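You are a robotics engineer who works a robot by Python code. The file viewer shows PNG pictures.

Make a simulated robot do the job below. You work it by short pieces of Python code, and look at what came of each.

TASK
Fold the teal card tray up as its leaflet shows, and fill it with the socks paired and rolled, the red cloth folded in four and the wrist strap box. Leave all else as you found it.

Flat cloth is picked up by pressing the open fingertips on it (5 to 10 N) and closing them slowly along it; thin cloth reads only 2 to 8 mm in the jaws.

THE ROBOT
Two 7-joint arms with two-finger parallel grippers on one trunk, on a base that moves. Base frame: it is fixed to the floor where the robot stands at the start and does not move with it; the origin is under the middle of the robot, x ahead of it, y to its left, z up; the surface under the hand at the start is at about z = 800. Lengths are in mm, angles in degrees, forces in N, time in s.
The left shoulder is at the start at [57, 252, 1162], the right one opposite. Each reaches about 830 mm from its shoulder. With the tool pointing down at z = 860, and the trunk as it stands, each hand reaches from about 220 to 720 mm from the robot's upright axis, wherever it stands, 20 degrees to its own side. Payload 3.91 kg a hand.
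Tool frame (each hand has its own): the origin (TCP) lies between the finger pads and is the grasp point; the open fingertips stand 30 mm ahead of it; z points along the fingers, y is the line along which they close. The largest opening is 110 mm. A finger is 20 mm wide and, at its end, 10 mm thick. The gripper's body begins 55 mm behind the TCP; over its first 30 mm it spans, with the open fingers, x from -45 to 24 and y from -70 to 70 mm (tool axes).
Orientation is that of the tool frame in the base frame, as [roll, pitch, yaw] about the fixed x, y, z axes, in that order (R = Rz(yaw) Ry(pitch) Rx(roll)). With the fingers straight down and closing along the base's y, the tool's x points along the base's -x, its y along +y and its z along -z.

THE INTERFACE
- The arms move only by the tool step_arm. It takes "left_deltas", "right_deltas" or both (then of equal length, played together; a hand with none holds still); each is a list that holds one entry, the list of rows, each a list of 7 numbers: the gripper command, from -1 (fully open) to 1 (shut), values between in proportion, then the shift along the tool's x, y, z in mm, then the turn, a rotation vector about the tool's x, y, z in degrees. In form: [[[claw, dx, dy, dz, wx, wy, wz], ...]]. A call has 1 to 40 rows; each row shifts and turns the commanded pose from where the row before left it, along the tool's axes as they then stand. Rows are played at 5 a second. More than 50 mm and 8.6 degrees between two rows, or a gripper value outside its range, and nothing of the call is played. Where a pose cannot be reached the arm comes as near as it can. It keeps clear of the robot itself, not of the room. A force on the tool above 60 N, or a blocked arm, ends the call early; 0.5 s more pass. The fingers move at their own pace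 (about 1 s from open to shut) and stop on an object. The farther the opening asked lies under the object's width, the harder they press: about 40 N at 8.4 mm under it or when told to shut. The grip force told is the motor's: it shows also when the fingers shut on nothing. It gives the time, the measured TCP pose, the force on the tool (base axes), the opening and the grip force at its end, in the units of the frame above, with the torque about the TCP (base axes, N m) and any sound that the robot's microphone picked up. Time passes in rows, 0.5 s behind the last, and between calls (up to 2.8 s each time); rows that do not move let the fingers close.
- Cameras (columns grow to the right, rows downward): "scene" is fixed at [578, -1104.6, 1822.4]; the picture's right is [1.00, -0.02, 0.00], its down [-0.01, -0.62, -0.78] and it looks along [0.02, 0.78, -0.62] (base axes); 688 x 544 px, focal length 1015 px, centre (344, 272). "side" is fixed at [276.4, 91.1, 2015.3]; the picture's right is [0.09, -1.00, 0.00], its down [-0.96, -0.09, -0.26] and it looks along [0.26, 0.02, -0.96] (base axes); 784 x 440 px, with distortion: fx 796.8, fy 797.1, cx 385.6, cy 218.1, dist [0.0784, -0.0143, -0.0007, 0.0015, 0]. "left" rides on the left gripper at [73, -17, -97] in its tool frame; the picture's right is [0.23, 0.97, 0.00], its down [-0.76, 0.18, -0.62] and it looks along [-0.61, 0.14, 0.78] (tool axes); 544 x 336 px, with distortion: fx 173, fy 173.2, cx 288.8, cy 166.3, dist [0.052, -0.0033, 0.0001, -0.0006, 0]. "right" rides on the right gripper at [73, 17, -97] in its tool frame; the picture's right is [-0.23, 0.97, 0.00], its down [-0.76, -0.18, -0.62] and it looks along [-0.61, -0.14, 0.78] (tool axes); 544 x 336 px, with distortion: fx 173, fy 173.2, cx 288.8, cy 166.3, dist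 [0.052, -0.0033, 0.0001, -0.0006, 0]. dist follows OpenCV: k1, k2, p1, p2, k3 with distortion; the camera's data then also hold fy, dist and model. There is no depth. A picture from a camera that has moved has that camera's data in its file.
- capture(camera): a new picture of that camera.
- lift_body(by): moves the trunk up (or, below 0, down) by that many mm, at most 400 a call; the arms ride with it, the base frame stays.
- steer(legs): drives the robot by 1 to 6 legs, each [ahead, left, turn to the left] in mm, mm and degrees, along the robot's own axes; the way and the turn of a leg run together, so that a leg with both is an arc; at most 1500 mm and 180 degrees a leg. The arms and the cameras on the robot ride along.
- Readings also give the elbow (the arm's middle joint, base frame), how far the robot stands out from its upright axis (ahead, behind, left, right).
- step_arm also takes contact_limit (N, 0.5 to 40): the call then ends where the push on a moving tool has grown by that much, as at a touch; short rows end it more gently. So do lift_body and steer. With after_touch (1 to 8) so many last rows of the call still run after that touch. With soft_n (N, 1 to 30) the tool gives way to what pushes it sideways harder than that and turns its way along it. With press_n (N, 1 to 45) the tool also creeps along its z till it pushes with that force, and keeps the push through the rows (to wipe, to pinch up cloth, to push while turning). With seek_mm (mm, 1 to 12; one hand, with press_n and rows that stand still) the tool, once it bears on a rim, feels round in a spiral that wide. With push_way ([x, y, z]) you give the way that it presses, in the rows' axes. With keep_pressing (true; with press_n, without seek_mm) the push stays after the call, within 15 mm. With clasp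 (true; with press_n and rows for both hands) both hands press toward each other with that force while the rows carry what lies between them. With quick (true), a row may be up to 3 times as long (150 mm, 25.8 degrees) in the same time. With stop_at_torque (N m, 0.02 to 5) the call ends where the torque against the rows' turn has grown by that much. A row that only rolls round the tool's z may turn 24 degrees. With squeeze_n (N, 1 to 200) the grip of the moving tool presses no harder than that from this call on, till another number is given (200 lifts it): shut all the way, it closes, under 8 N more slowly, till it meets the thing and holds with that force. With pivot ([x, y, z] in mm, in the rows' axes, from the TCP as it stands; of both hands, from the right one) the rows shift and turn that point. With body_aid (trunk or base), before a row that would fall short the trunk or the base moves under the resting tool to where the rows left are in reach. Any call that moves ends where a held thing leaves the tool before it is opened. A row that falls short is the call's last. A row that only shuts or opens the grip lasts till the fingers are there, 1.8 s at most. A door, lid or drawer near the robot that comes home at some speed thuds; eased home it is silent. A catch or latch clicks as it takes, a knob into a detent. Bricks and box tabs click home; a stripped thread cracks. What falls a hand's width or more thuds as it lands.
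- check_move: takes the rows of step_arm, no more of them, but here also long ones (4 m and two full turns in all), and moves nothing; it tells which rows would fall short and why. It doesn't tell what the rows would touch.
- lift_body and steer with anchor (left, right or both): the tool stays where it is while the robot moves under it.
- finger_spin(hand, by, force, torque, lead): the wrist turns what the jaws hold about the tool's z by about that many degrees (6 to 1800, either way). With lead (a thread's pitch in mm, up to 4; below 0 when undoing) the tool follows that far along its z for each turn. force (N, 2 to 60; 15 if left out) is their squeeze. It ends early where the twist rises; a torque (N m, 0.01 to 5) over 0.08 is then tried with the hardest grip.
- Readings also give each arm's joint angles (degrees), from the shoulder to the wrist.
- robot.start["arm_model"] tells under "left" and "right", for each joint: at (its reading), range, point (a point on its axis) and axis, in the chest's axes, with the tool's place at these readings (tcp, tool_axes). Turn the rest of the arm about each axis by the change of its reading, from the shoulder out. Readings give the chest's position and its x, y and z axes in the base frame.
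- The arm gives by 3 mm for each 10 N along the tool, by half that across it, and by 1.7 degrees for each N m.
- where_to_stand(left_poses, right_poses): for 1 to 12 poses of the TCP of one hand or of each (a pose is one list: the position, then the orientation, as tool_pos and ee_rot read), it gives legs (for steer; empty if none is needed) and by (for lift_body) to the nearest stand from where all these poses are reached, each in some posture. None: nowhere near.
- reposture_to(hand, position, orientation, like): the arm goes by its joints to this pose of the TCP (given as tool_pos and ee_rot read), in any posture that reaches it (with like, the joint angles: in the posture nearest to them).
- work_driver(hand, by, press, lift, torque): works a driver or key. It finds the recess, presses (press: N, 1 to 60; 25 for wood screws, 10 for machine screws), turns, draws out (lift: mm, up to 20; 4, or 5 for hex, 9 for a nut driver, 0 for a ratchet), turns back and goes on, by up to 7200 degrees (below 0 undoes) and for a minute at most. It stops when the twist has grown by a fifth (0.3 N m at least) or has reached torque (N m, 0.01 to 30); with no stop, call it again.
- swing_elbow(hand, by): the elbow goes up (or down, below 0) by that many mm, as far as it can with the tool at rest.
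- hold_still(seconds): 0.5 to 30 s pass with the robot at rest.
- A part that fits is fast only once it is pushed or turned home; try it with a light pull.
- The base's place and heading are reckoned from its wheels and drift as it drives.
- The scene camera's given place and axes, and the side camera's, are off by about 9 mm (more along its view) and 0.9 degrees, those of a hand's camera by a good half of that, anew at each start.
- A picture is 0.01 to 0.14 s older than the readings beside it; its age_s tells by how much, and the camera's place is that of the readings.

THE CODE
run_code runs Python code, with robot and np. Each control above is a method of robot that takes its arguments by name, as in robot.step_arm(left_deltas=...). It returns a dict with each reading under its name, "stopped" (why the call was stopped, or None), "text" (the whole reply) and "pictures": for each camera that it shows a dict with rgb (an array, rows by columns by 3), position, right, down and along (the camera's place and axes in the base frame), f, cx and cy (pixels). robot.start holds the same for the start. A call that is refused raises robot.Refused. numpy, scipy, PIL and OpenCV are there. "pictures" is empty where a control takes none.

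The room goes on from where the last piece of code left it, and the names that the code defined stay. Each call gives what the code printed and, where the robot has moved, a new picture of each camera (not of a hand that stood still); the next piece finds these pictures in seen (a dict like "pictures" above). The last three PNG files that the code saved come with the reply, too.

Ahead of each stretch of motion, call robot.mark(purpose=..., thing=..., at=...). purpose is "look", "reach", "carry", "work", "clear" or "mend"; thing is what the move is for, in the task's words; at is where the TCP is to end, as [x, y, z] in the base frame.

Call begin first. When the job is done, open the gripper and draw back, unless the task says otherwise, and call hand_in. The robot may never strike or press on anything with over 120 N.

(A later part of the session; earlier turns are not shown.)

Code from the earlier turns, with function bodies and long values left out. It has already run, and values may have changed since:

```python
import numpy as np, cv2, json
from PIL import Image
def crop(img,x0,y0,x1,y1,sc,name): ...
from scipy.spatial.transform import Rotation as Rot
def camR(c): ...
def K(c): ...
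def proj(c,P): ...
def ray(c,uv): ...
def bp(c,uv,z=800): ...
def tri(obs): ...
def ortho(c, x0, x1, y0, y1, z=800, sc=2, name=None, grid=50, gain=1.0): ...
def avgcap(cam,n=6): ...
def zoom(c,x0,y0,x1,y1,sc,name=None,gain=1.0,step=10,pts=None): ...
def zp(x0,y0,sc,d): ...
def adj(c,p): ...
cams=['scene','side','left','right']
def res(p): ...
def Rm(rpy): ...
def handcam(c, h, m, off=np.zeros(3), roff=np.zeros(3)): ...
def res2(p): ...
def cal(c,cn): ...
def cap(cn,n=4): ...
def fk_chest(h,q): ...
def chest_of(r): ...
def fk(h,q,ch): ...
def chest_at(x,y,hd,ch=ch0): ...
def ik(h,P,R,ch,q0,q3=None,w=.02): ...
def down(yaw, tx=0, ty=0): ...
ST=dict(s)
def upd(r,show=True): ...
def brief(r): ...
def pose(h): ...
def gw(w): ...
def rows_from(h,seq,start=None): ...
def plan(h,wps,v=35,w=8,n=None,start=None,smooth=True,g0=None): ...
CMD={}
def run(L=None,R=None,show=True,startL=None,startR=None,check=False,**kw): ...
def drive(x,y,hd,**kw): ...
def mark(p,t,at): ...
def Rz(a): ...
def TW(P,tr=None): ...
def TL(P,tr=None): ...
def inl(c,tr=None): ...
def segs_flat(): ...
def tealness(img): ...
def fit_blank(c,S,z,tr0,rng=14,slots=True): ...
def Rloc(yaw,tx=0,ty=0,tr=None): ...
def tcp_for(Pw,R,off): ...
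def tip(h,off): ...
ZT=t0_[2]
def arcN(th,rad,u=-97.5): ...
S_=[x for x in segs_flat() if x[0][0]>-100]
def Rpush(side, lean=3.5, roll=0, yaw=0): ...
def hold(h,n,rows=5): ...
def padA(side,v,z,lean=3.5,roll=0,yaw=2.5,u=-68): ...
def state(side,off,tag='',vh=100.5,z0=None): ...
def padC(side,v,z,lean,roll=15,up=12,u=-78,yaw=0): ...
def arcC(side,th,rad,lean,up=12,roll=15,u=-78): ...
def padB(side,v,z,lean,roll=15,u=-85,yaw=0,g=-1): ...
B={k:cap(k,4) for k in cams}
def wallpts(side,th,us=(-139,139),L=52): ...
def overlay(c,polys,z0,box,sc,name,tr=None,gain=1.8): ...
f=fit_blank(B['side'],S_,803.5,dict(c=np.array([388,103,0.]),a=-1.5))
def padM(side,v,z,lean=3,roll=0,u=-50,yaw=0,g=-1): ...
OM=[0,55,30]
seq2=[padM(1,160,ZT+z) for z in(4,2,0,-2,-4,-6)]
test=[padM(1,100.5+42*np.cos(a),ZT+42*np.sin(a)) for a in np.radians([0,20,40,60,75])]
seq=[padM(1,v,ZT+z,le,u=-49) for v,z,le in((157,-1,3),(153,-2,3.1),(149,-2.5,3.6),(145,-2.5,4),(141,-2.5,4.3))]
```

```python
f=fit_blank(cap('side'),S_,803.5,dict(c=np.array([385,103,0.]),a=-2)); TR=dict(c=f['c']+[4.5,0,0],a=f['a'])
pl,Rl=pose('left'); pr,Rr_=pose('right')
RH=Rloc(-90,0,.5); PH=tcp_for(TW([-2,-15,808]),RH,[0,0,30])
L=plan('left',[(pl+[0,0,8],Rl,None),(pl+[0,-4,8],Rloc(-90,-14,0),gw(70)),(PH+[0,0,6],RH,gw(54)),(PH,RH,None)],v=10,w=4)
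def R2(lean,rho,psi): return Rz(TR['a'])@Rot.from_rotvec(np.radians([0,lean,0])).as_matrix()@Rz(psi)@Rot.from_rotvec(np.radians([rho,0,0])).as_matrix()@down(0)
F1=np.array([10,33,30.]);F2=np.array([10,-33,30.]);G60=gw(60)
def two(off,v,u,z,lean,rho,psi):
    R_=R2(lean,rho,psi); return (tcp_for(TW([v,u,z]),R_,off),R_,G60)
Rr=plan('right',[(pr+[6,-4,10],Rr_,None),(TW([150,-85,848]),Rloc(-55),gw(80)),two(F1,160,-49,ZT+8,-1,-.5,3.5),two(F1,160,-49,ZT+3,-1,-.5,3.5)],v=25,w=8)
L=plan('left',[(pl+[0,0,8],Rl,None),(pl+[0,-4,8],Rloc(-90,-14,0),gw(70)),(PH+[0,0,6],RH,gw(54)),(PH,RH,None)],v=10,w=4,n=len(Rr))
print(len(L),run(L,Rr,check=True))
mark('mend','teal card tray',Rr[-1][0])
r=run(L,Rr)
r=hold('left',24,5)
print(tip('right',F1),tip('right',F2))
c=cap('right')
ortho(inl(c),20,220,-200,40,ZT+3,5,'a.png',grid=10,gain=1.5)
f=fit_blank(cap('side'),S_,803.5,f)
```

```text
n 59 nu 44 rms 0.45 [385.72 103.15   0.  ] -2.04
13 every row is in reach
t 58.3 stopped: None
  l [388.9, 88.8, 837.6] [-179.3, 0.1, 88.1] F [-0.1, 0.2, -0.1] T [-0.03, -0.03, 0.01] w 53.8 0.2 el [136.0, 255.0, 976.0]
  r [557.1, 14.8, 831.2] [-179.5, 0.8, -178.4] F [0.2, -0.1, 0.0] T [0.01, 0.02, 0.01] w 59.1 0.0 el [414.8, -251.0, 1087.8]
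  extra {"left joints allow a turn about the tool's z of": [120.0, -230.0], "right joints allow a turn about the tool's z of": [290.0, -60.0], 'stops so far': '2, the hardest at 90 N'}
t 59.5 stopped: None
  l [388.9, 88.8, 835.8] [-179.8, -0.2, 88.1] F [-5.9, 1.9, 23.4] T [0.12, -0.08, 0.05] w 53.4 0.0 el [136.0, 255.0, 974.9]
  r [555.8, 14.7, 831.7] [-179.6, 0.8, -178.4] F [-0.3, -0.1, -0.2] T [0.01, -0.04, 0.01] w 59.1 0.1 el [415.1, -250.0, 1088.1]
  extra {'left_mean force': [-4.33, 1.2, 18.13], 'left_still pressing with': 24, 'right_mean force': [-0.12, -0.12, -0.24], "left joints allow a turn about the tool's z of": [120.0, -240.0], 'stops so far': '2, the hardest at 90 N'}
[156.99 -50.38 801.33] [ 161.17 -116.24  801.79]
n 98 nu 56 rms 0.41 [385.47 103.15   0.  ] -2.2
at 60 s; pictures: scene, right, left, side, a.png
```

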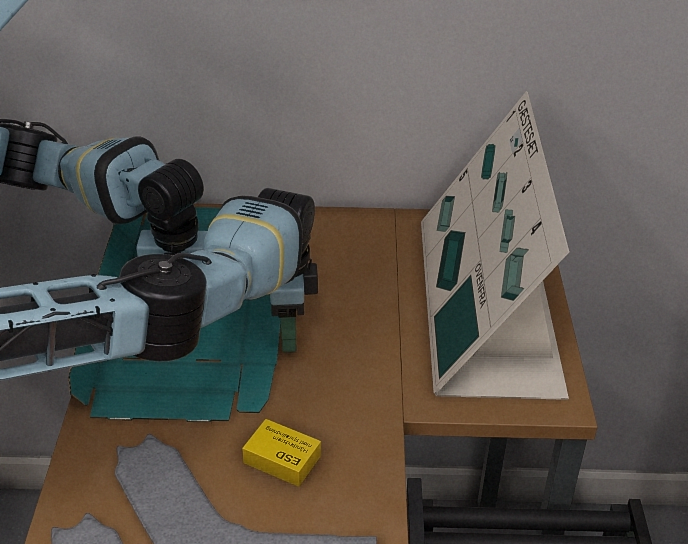

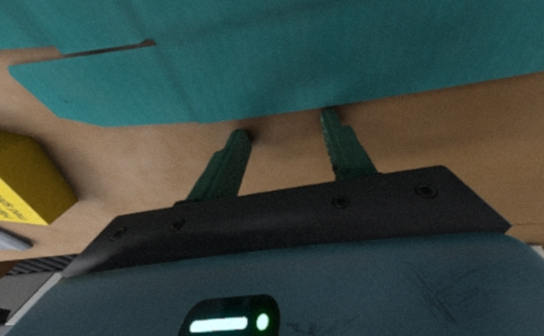

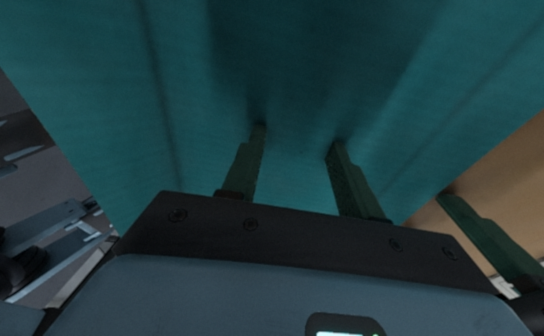

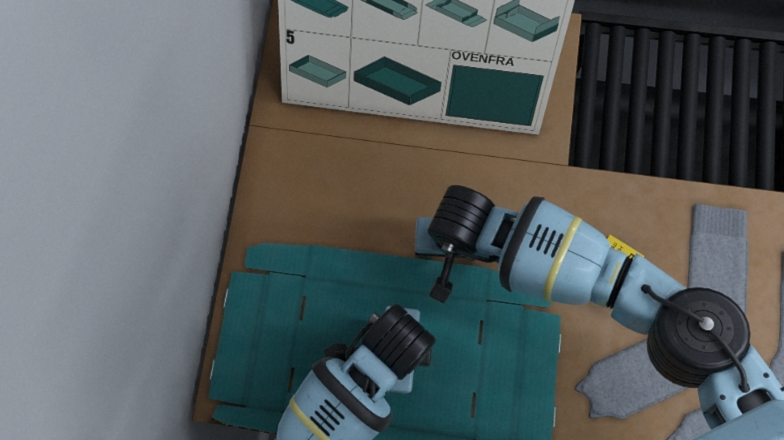

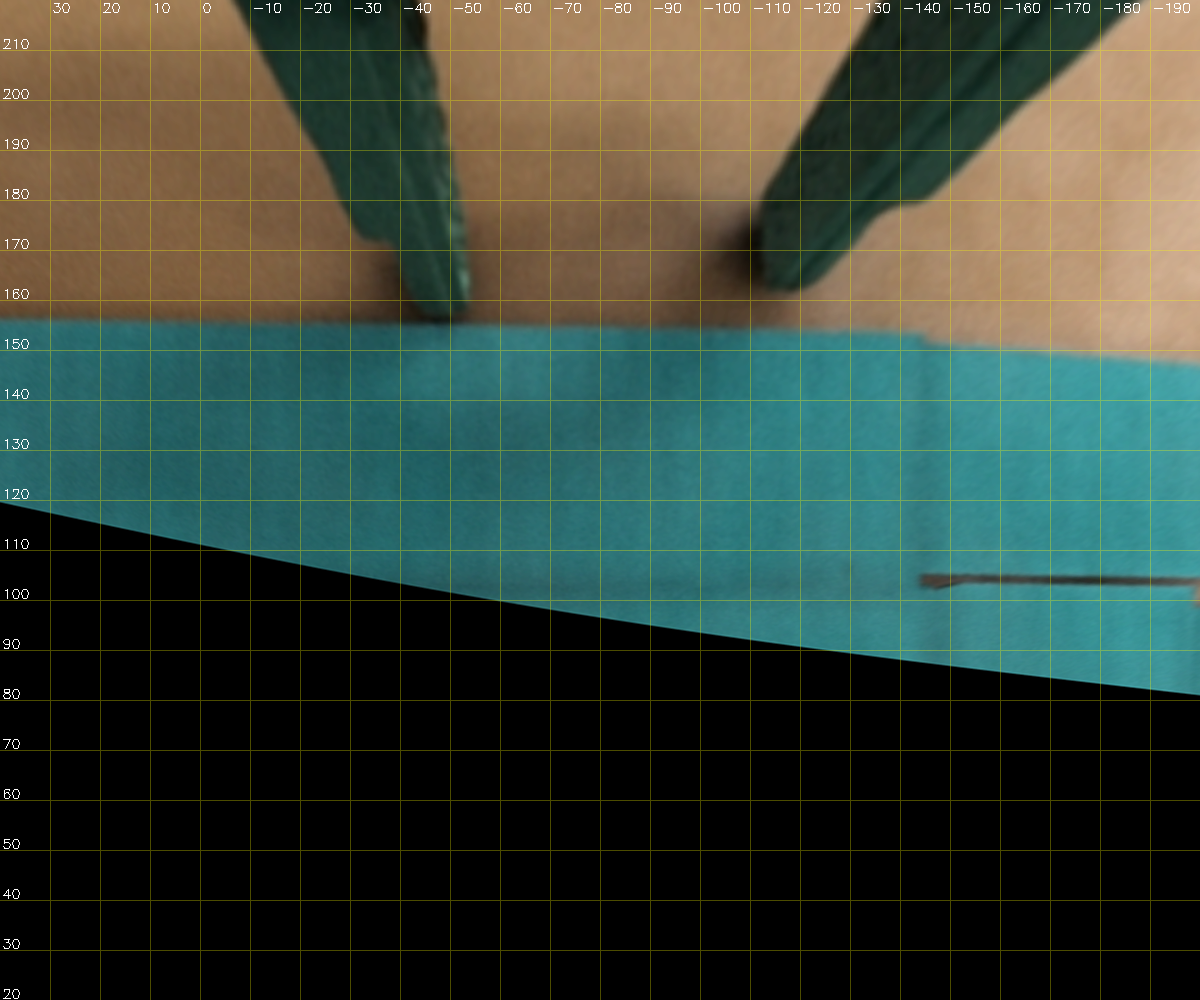

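```python
CMD['right']=(np.array([557.1,14.8,831.2]),Rm([-179.5,0.8,-178.4]))
seq=[two(F1,158.5,-49,ZT-.5,-1,-.8,2.5),two(F1,157,-49,ZT-2,-1,-.8,2.5),two(F1,153,-49,ZT-2,-1,-.8,2.5),two(F1,150,-49,ZT-2,-1.3,-.8,2.5)]
mark('work','teal card tray',seq[-1][0])
r=run(R=seq,startR=CMD['right'],show=False); N,Ft,fh=state(1,F1,'push',vh=103); print(tip('right',F2),ST['right_ee_rot'])
if 5<fh<11 and not r['stopped']:
    seq=[two(F1,149.7,-49,ZT+z,-1.3,ro,2.5) for z,ro in((1,1),(4,3),(7,5.2))]
    r=run(R=seq,startR=CMD['right'],show=False); N,Ft,fh=state(1,F1,'lift',vh=103); print(tip('right',F2),ST['right_ee_rot'])
    if Ft>2 and not r['stopped']:
        seq=[two(F1,149.7,-49,ZT+7,-1.3,5.2,ps) for ps in(.7,-1)]
        v2=TL(seq[-1][0]+seq[-1][1]@F2)
        seq+=[two(F2,v2[0],v2[1],v2[2]+dz,-1.3,5.2,ps) for ps,dz in((-2.7,0.3),(-4.5,.8))]
        r=run(R=seq,startR=CMD['right'],show=False); N,Ft,fh=state(1,[10,-33,25.5],'handover',vh=102); print(tip('right',F1),tip('right',F2),ST['right_ee_rot'])
zoom(cap('right'),180,70,400,190,6,'a.png',2)
```

```text
push tip [154.49 -49.46 798.27] th -0.3 r 51.5 fh 9.4 fz 0.2 fu 4.0 N 9.4 Ft 0.2 None [0.08, -0.3, -0.34] [-7.9, 1.7, 23.9]
[ 156.26 -115.43  798.61] [-179.7, 2.2, 179.5]
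lift tip [149.4  -50.   807.28] th 10.7 r 47.2 fh 1.7 fz -0.2 fu -0.9 N 1.7 Ft 0.1 None [-0.08, -0.09, 0.08] [-6.4, 1.9, 22.5]
[ 152.48 -115.67  801.42] [174.9, 1.6, -179.5]
at 62 s; pictures: scene, right, side, a.png
```

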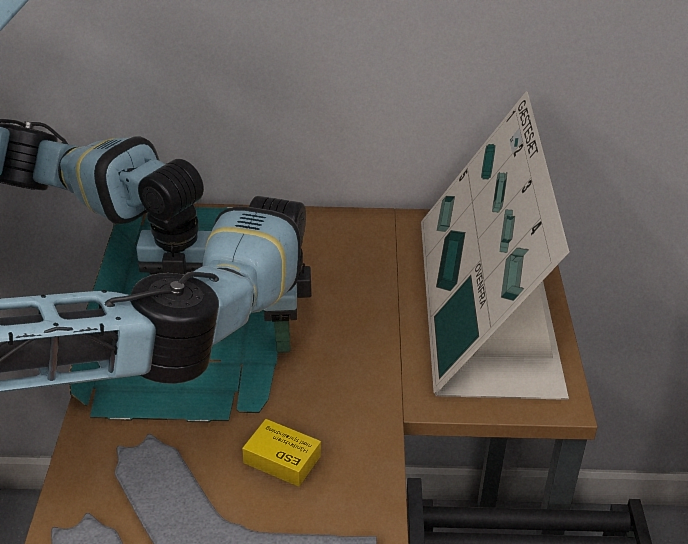

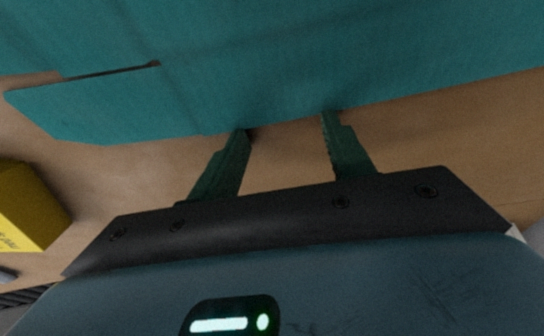

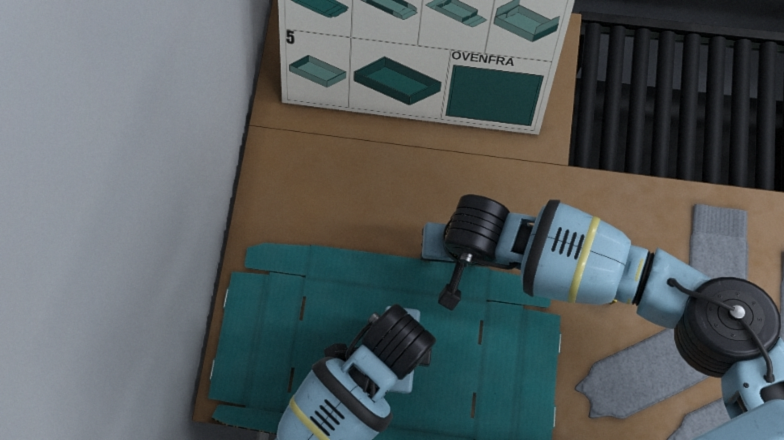

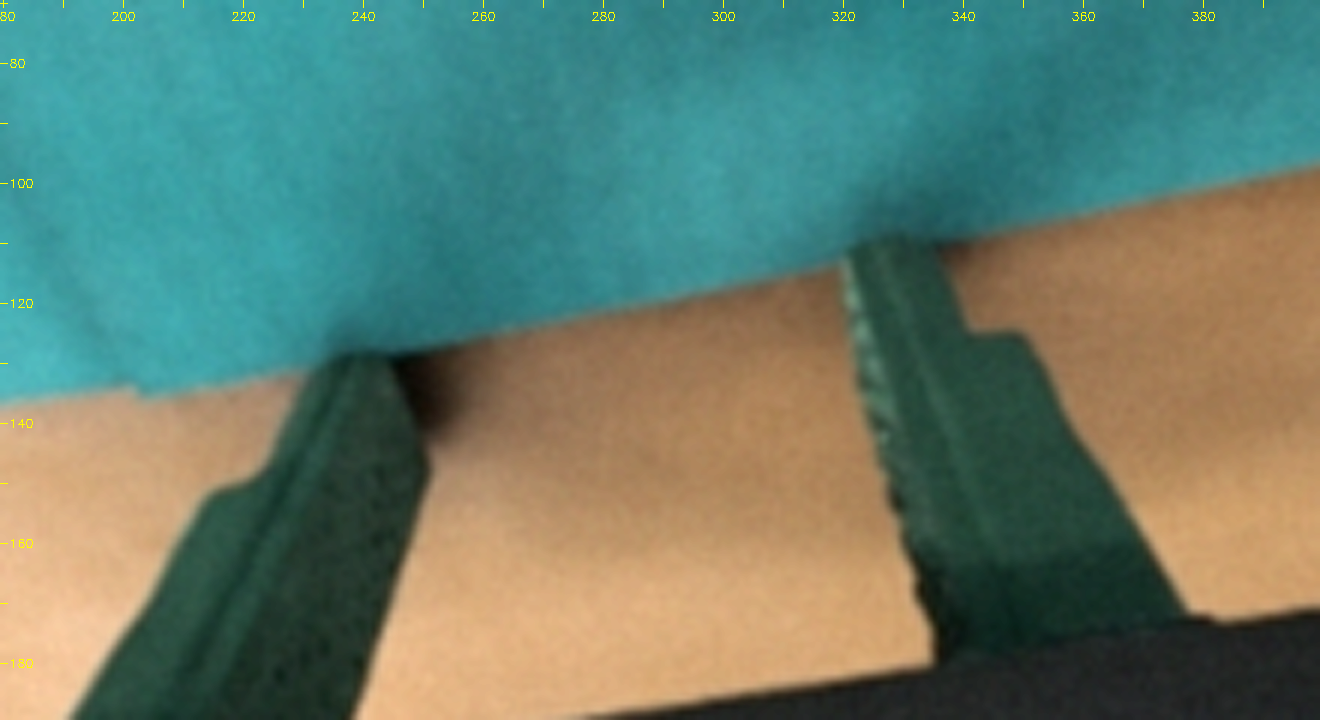

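```python
seq=[two(F1,156,-49,ZT+4,-1.3,3,2.7),two(F1,158,-49,ZT-1,-1.3,0,3),two(F1,157,-49,ZT-5,-1.3,-1.5,3),two(F1,153.5,-48.3,ZT-5,-1.3,-1.5,3),two(F1,150,-46.5,ZT-5,-1.5,-1.5,3)]
mark('mend','teal card tray',seq[-1][0])
r=run(R=seq,startR=CMD['right'],show=False); N,Ft,fh=state(1,F1,'push',vh=103); print(tip('right',F2),ST['right_ee_rot'])
z1=tip('right',F1)[2]
if 5<fh<12 and not r['stopped']:
    mark('work','teal card tray',seq[-1][0]+[0,0,3])
    seq=[two(F1,149.8,-46.5,ZT+z,-1.5,ro,3) for z,ro in((-2,.3),(.3,1.8),(2.3,3.2))]
    r=run(R=seq,startR=CMD['right'],show=False); N,Ft,fh=state(1,F1,'lift',vh=103,z0=z1); print(tip('right',F2),ST['right_ee_rot'])
zoom(cap('right'),180,70,400,190,6,'a.png',2)
```

```text
push tip [154.38 -48.71 798.11] th -0.4 r 51.4 fh 8.1 fz -6.2 fu -1.9 N 8.0 Ft -6.3 None [0.15, -0.2, -0.24] [-7.0, 2.3, 25.3]
[ 157.02 -114.64  799.61] [-178.7, 2.1, -179.7]
lift tip [154.3  -48.66 802.11] th 4.4 r 51.5 fh 8.0 fz 1.2 fu -0.3 N 7.9 Ft 1.8 None [-0.09, -0.3, -0.22] [-7.7, 1.7, 23.0]
[ 156.79 -114.52  798.65] [177.0, 2.2, 180.0]
at 64 s; pictures: scene, right, side, a.png
```

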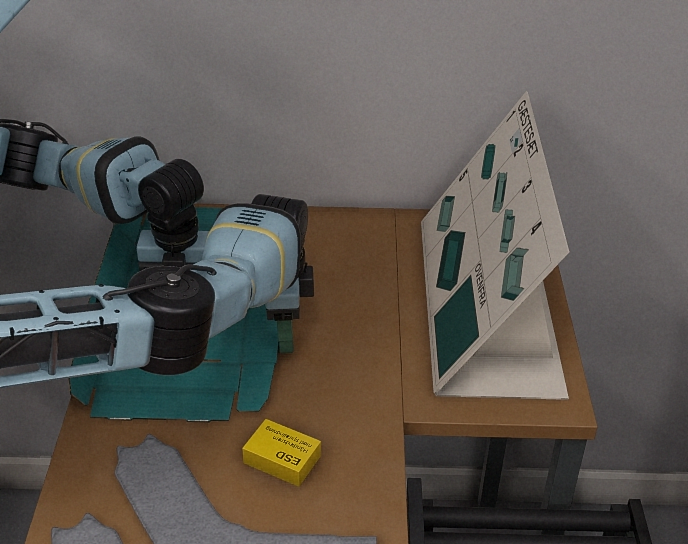

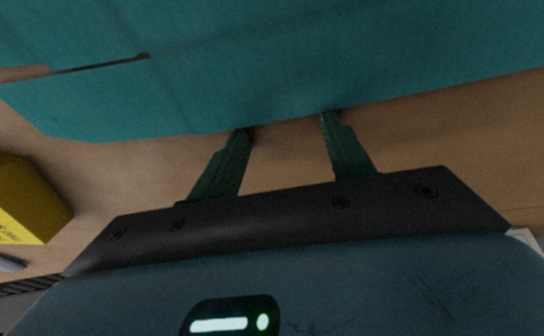

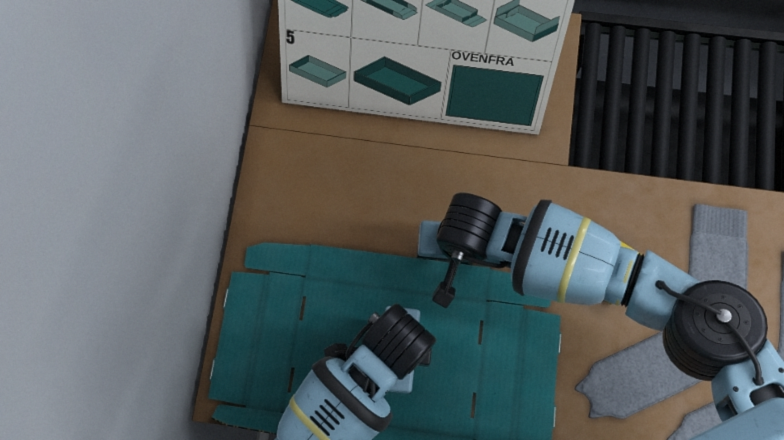

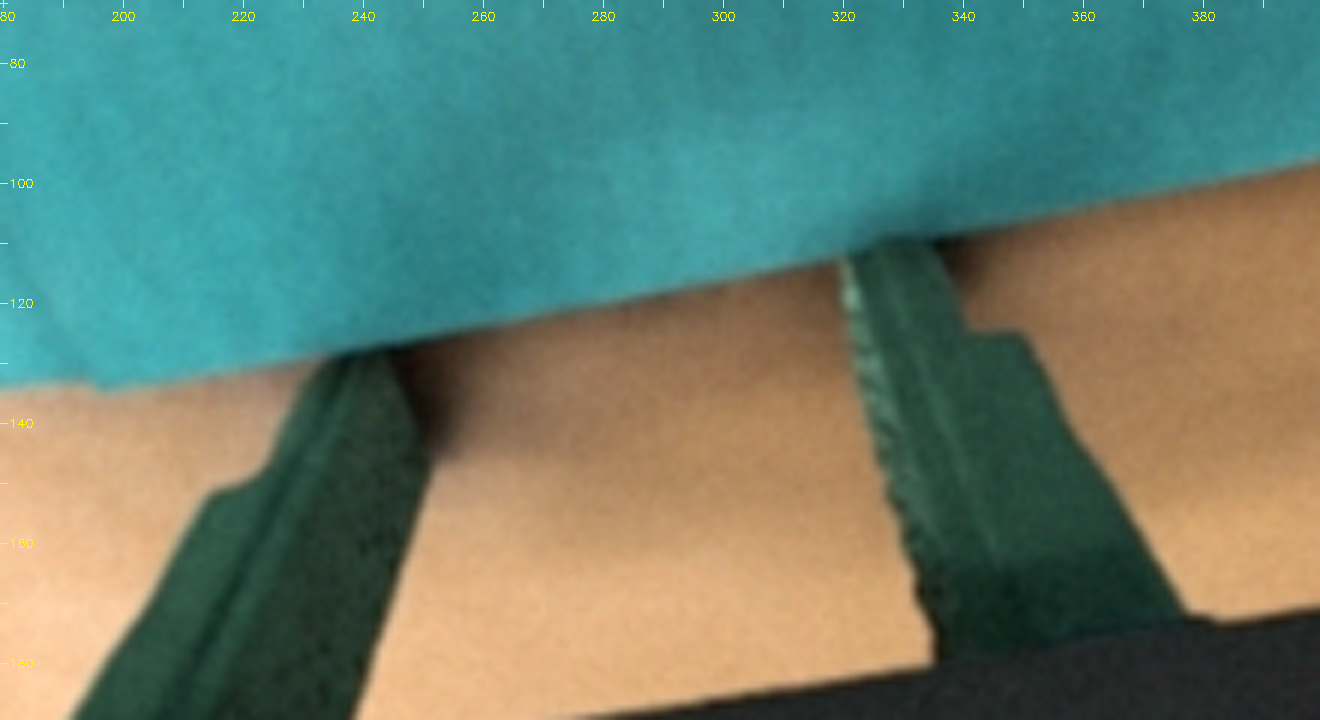

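```python
seq=[two(F1,149.7,-46.5,ZT+3.5,-1.3,4.2,1),two(F1,149.7,-46.5,ZT+3.7,-1,4.3,-1)]
v2=TL(seq[-1][0]+seq[-1][1]@F2); print(v2)
seq+=[two(F2,v2[0],v2[1],v2[2]+dz,le,4.3,ps) for ps,dz,le in((-2.8,0.4,0),(-4.7,1.6,1))]
mark('work','teal card tray',seq[-1][0])
C2=np.array([10,-33,25.5])
r=run(R=seq,startR=CMD['right'],show=False); N,Ft,fh=state(1,C2,'handover',vh=102); print(tip('right',F1),tip('right',F2),ST['right_ee_rot'])
zoom(cap('right'),180,70,400,190,6,'a.png',2)
if N>5 and Ft>1.5 and not r['stopped']:
    def arc2(th,rad,le,ro): 
        a=np.radians(th); return two(C2,101.5+rad*np.cos(a),v2[1],ZT-1+rad*np.sin(a),le,ro,-4.7)
    seq=[arc2(*x) for x in((11,47,4,5),(16,47,7,6),(22,47,9,8),(29,47,10,10))]
    print(run(R=seq,startR=CMD['right'],check=True))
    mark('work','teal card tray',seq[-1][0])
    r=run(R=seq,startR=CMD['right'],show=False); N,Ft,fh=state(1,C2,'29',vh=102)
    zoom(cap('right'),180,70,400,190,6,'b.png',2)
```

```text
[ 148.64 -112.3   797.22]
handover tip [ 152.33 -115.2   803.41] th 5.6 r 50.6 fh 7.3 fz 2.4 fu -1.3 N 7.0 Ft 3.1 None [0.02, -0.23, 0.24] [-7.2, 1.4, 22.5]
[157.24 -49.23 803.64] [ 152.36 -114.88  798.92] [175.9, 0.0, 173.7]
every row is in reach
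29 tip [ 147.52 -115.47  819.94] th 25.2 r 50.3 fh 10.0 fz 4.2 fu -1.8 N 7.2 Ft 8.1 None [0.03, -0.41, 0.31] [-8.5, 1.4, 23.1]
at 66 s; pictures: scene, right, side, a.png, b.png
```

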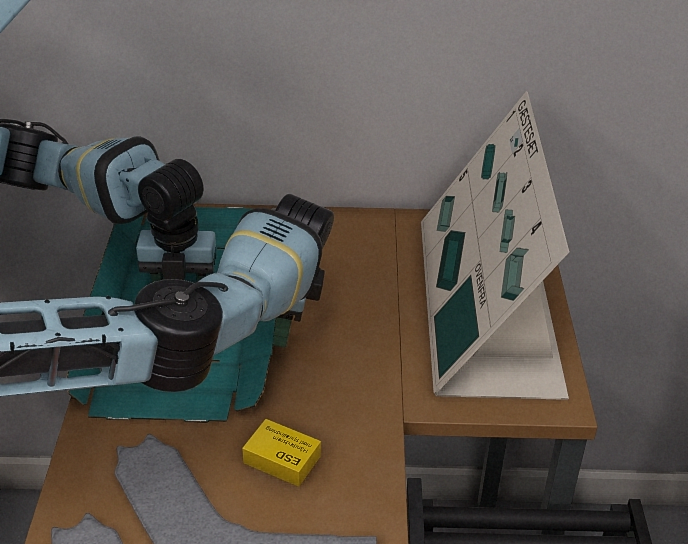

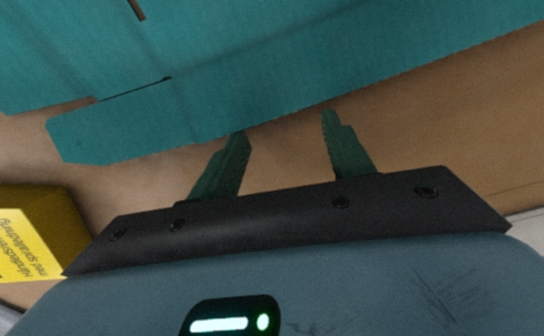

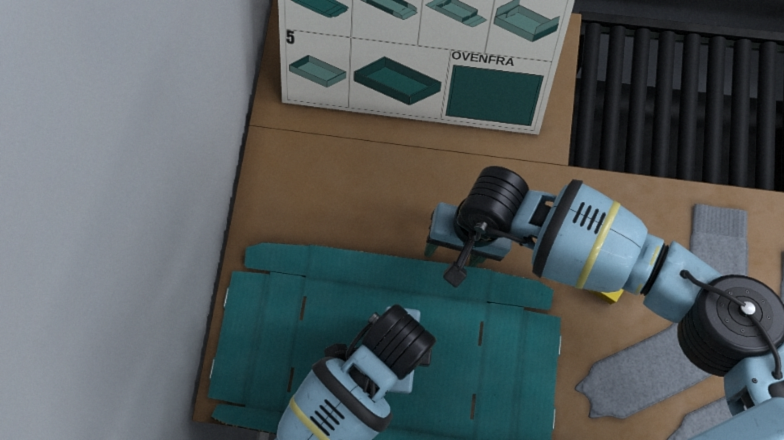

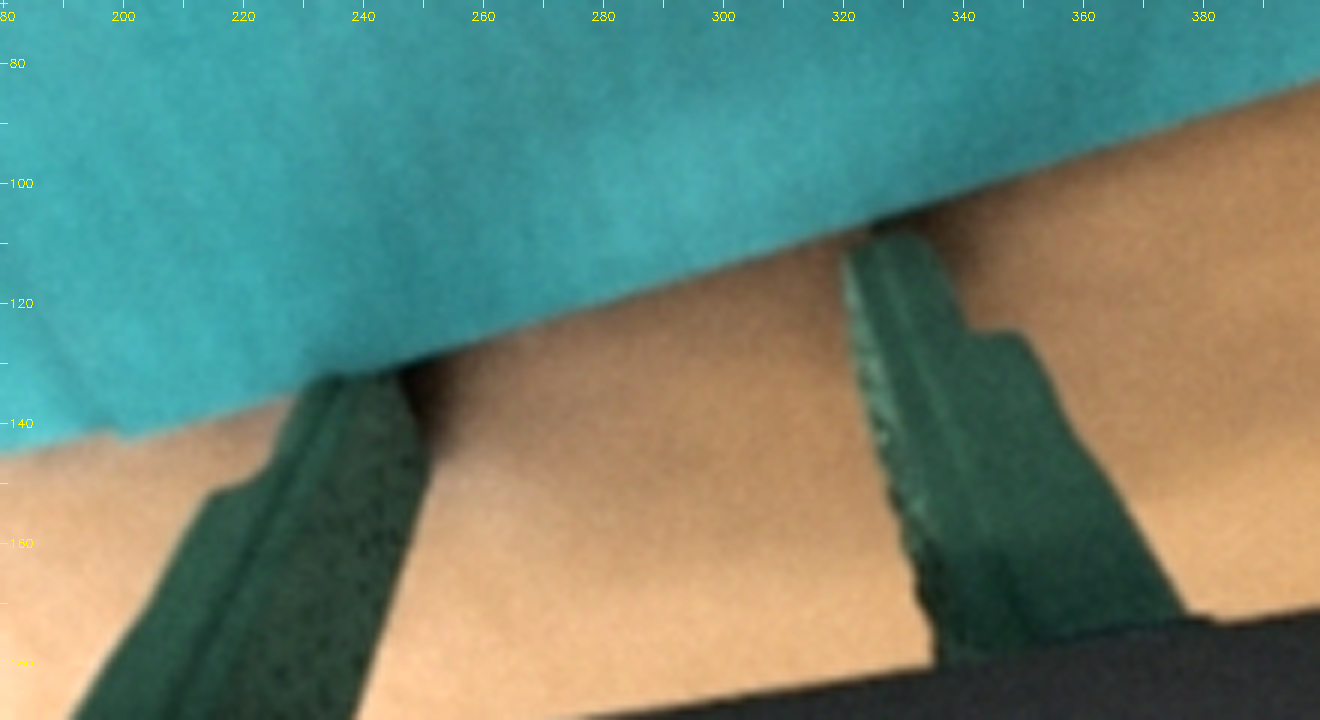

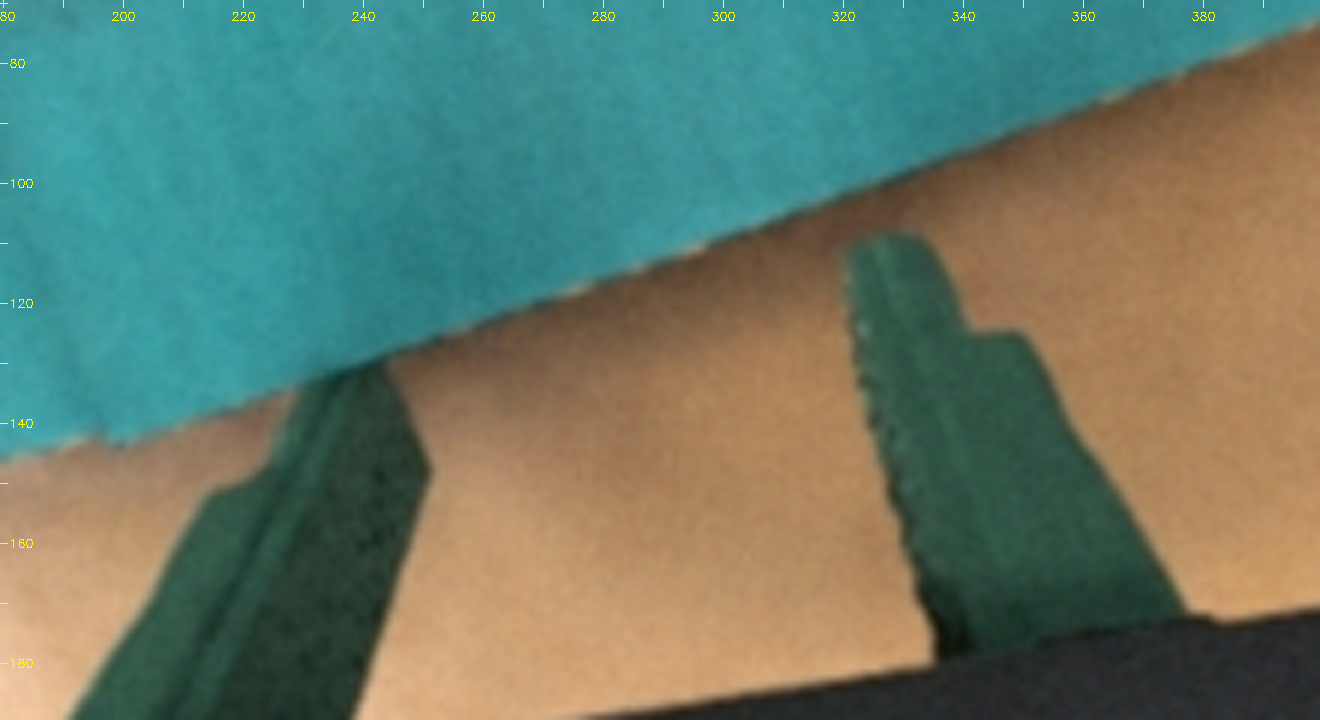

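```python
def arcT(th,rad,le,ro,ps=-4.7,side=1,u=-113,t=2.):
    a=np.radians(th); return two(F2,100.5+rad*np.cos(a)+t*np.sin(a),u,ZT+2+rad*np.sin(a)-t*np.cos(a),le,ro,ps)
seq=[arc2(*x) for x in((38,47.5,11,12),(48,47.5,12,14),(58,47,12,15),(68,46.5,11,16),(79,46,9,17))]
seq+=[arcT(*x) for x in((92,41,6,18),(104,41,3,18),(116,41,1,18),(128,41,0,18),(139,41,0,18),(148,41,0,18))]
print(run(R=seq,startR=CMD['right'],check=True))
mark('work','teal card tray',seq[-1][0])
r=run(R=seq,startR=CMD['right'],show=False); state(1,F2,'over',vh=100.5,z0=ZT+2)
c1=cap('left')
seq=[arcT(*x) for x in((130,43,0,18),(110,45,0,18),(90,47,0,18),(72,50,0,18),(62,58,0,18))]
mark('clear','teal card tray',seq[-1][0])
r=run(R=seq,startR=CMD['right'])
B={k:cap(k,4) for k in cams}
f=fit_blank(B['side'],[x for x in segs_flat() if abs(x[0][0])<100 and abs(x[1][0])<100],803.5,f)
cols=[(255,0,0),(255,255,0),(255,0,255),(255,255,255)]
overlay(B['side'],[(wallpts(1,t,(-139,139)),c_) for t,c_ in zip((60,70,80,90),cols)]+[(wallpts(-1,t,(-235,139)),c_) for t,c_ in zip((40,50,60,70),cols)],803,(190,220,590,440),3.5,'b.png',tr=f)
overlay(c1,[(wallpts(1,t,(-139,139)),c_) for t,c_ in zip((120,130,140,150),cols)]+[(wallpts(-1,t,(-139,139)),c_) for t,c_ in zip((40,50,60,70),cols)],806,(0,0,544,240),2.5,'a.png')
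overlay(B['left'],[(wallpts(1,t,(-139,139)),c_) for t,c_ in zip((60,70,80,90),cols)],806,(0,0,544,240),2.5,'c.png')
```

```text
every row is in reach
over tip [  69.66 -111.95  830.14] th 136.1 r 42.8 fh 6.1 fz -7.7 fu 3.0 N 0.9 Ft 9.8 None [-0.04, -0.18, 0.11] [-6.9, 1.2, 22.8]
t 71.0 stopped: None
  l [388.6, 88.6, 835.8] [-179.8, -0.1, 88.0] F [-6.0, 1.1, 23.9] T [0.1, 0.02, -0.02] w 53.1 0.1 el [135.0, 255.0, 975.0]
  r [528.7, 6.8, 890.3] [161.8, 0.2, 173.1] F [-0.3, 0.1, -0.2] T [0.0, -0.01, -0.01] w 59.1 0.0 el [450.1, -350.1, 1096.1]
  extra {'left_still pressing with': 24, "right joints allow a turn about the tool's z of": [270.0, -80.0], 'stops so far': '2, the hardest at 90 N'}
n 50 nu 50 rms 0.36 [385.47 103.     0.  ] -2.73
at 71 s; pictures: scene, right, side, b.png, a.png, c.png
```

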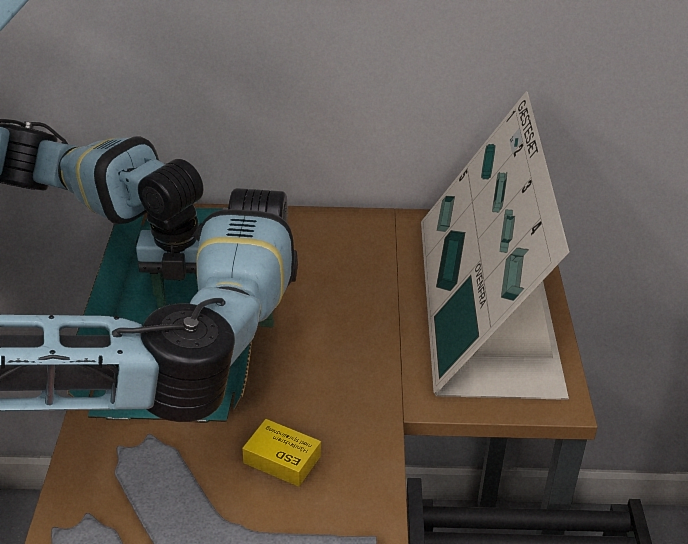

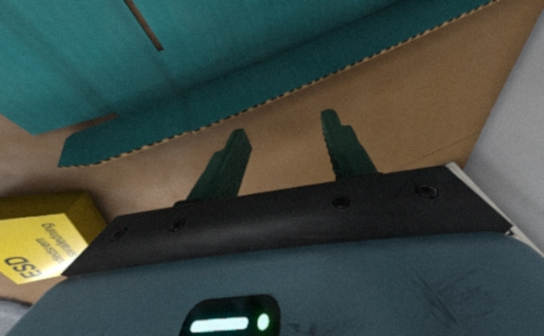

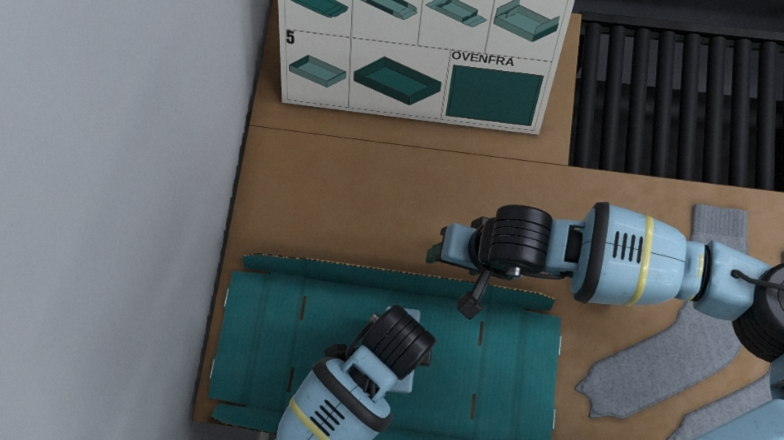

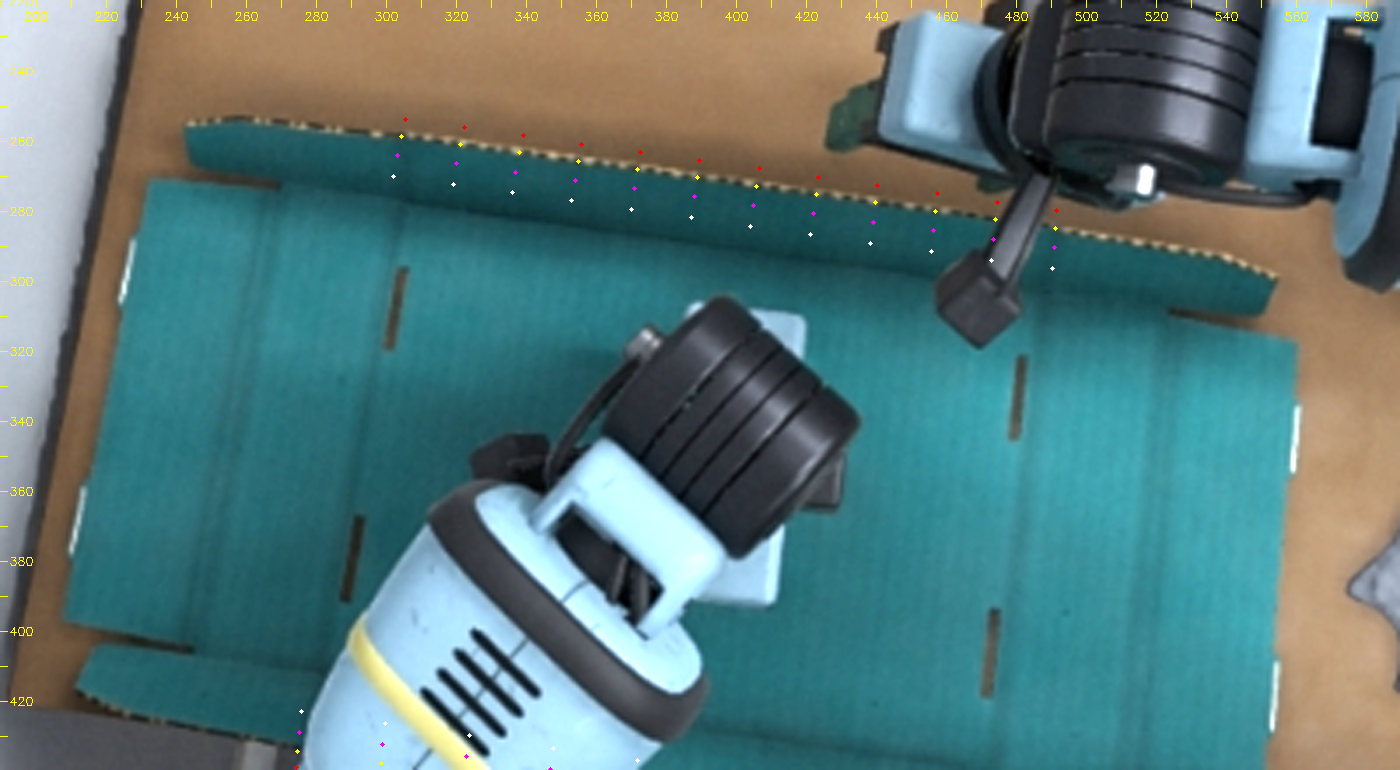

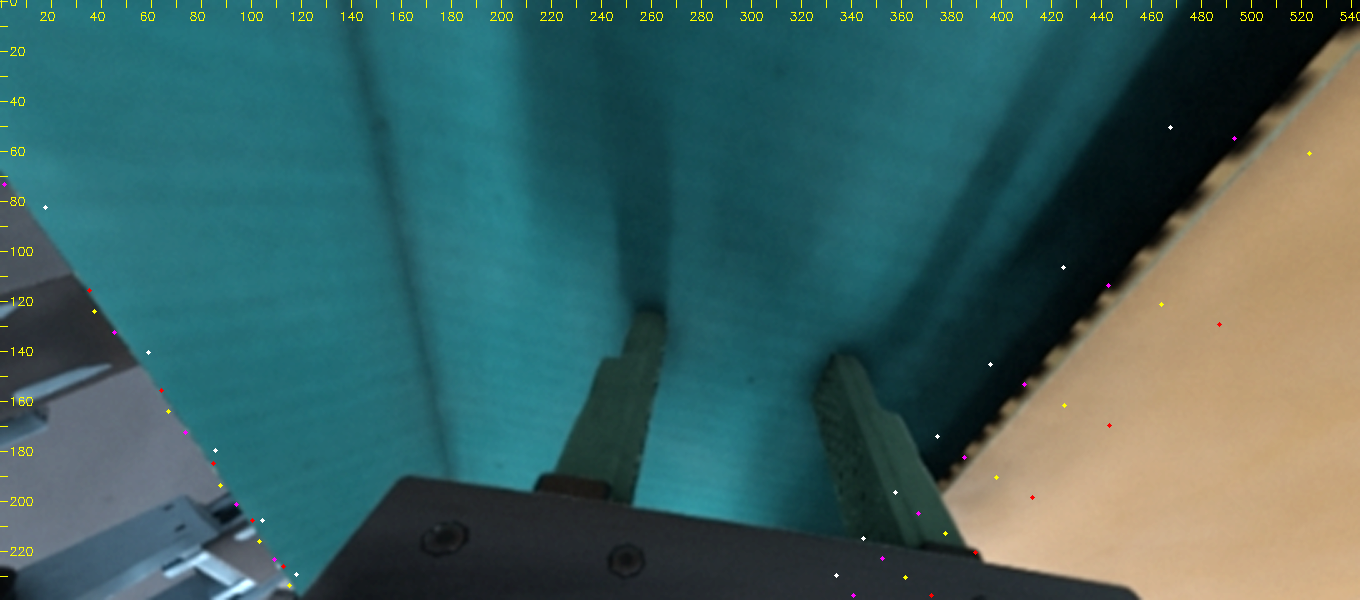

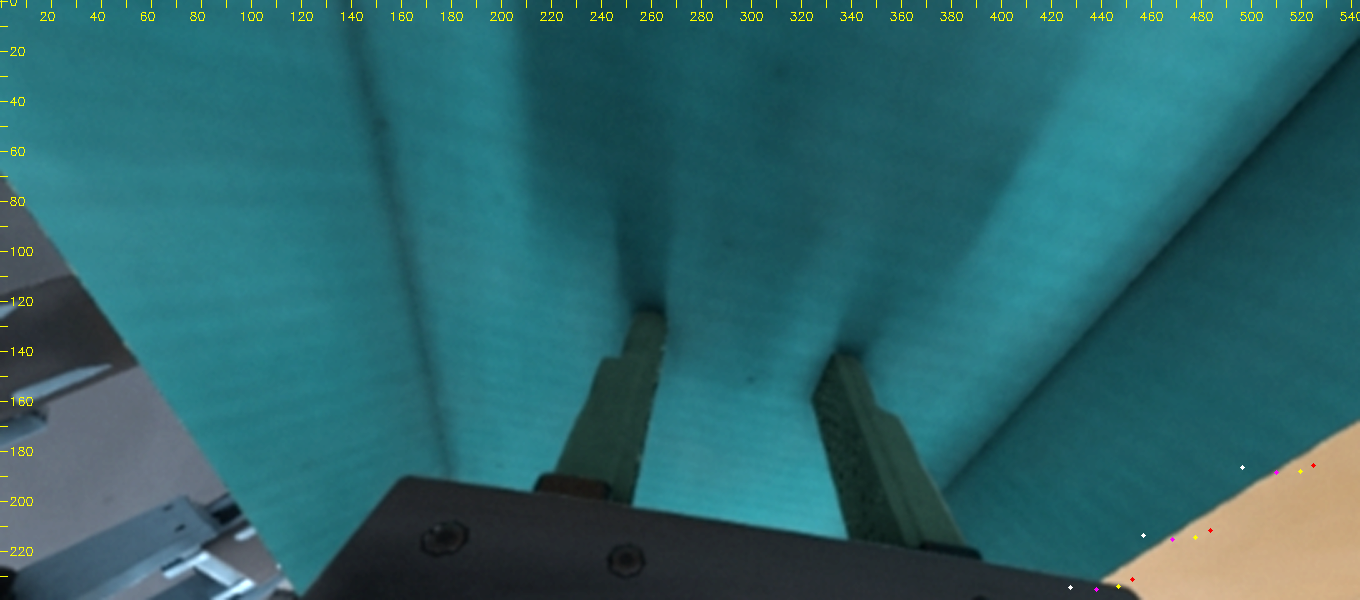

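```python
SE=[x for x in segs_flat() if abs(x[0][0])<100 and abs(x[1][0])<100]+[((sv*95.2,su*238),(sv*94.8,su*247),(sv,0)) for sv in(1,-1) for su in(1,-1)]
f=fit_blank(B['side'],SE,803.5,f,rng=6); TR=dict(c=f['c']+[4.5,0,0],a=f['a'])
def arcS(side,th,rad,le=0,ro=18,u=-120,t=2.):
    a=np.radians(th); R_=R2(side*le,ro,-3*side)
    return (tcp_for(TW([side*(100.5+rad*np.cos(a)+t*np.sin(a)),u,ZT+2+rad*np.sin(a)-t*np.cos(a)]),R_,[side*10,-33,30]),R_,G60)
far=[arcS(1,*x) for x in((62,48),(72,42),(90,41),(110,41),(130,41),(148,41),(164,41),(178,41),(180,41))]
print(run(R=far,startR=CMD['right'],check=True))
mark('work','teal card tray',far[-1][0])
r=run(R=far,startR=CMD['right'],show=False); state(1,F2,'far',vh=100.5,z0=ZT+2)
out=[arcS(1,*x) for x in((155,42),(130,44),(108,48),(92,57))]
Rm_=R2(0,18,0)
tr_=plan('right',[(tcp_for(TW([85,-132,ZT+68]),Rm_,[0,-33,30]),Rm_,None),(tcp_for(TW([-130,-132,ZT+62]),Rm_,[0,-33,30]),Rm_,None),arcS(-1,42,60),arcS(-1,40,46,4)],start=out[-1][:2],v=35)
near=[arcS(-1,*x) for x in((55,42,3),(72,41,2),(90,41),(110,41),(130,41),(148,41),(164,41),(178,41),(180,41))]
print(len(out+tr_+near),run(R=out+tr_+near,startR=CMD['right'],check=True))
mark('reach','teal card tray',tr_[-1][0])
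r=run(R=out+tr_,startR=CMD['right'])
B={k:cap(k,4) for k in cams}
overlay(B['side'],[(wallpts(1,t,(-139,139)),c_) for t,c_ in zip((60,70,80,90),cols)],803,(190,220,590,440),3.5,'b.png',tr=f)
overlay(B['left'],[(wallpts(-1,t,(-139,139)),c_) for t,c_ in zip((40,50,60,70),cols)],806,(0,0,544,336),2.5,'c.png')
```

```text
n 59 nu 50 rms 0.38 [384.21 103.07   0.  ] -2.69
every row is in reach
far tip [  63.24 -118.89  814.6 ] th 159.3 r 39.8 fh 7.1 fz -23.1 fu 0.4 N 1.6 Ft 24.1 None [-0.67, -0.04, 0.22] [-4.5, 1.8, 23.8]
22 every row is in reach
t 76.8 stopped: None
  l [388.7, 88.5, 835.8] [-179.8, -0.2, 88.0] F [-5.8, 1.3, 23.5] T [0.1, 0.01, -0.02] w 53.1 0.0 el [135.9, 254.9, 974.9]
  r [234.1, 12.6, 866.8] [162.1, 4.2, -179.6] F [-0.4, 0.2, 0.0] T [-0.04, -0.03, -0.03] w 60.7 0.1 el [423.1, -279.0, 1068.0]
  extra {'left_still pressing with': 24, "right joints allow a turn about the tool's z of": [260.0, -150.0], 'stops so far': '2, the hardest at 90 N'}
at 77 s; pictures: scene, right, side, b.png, c.png
```

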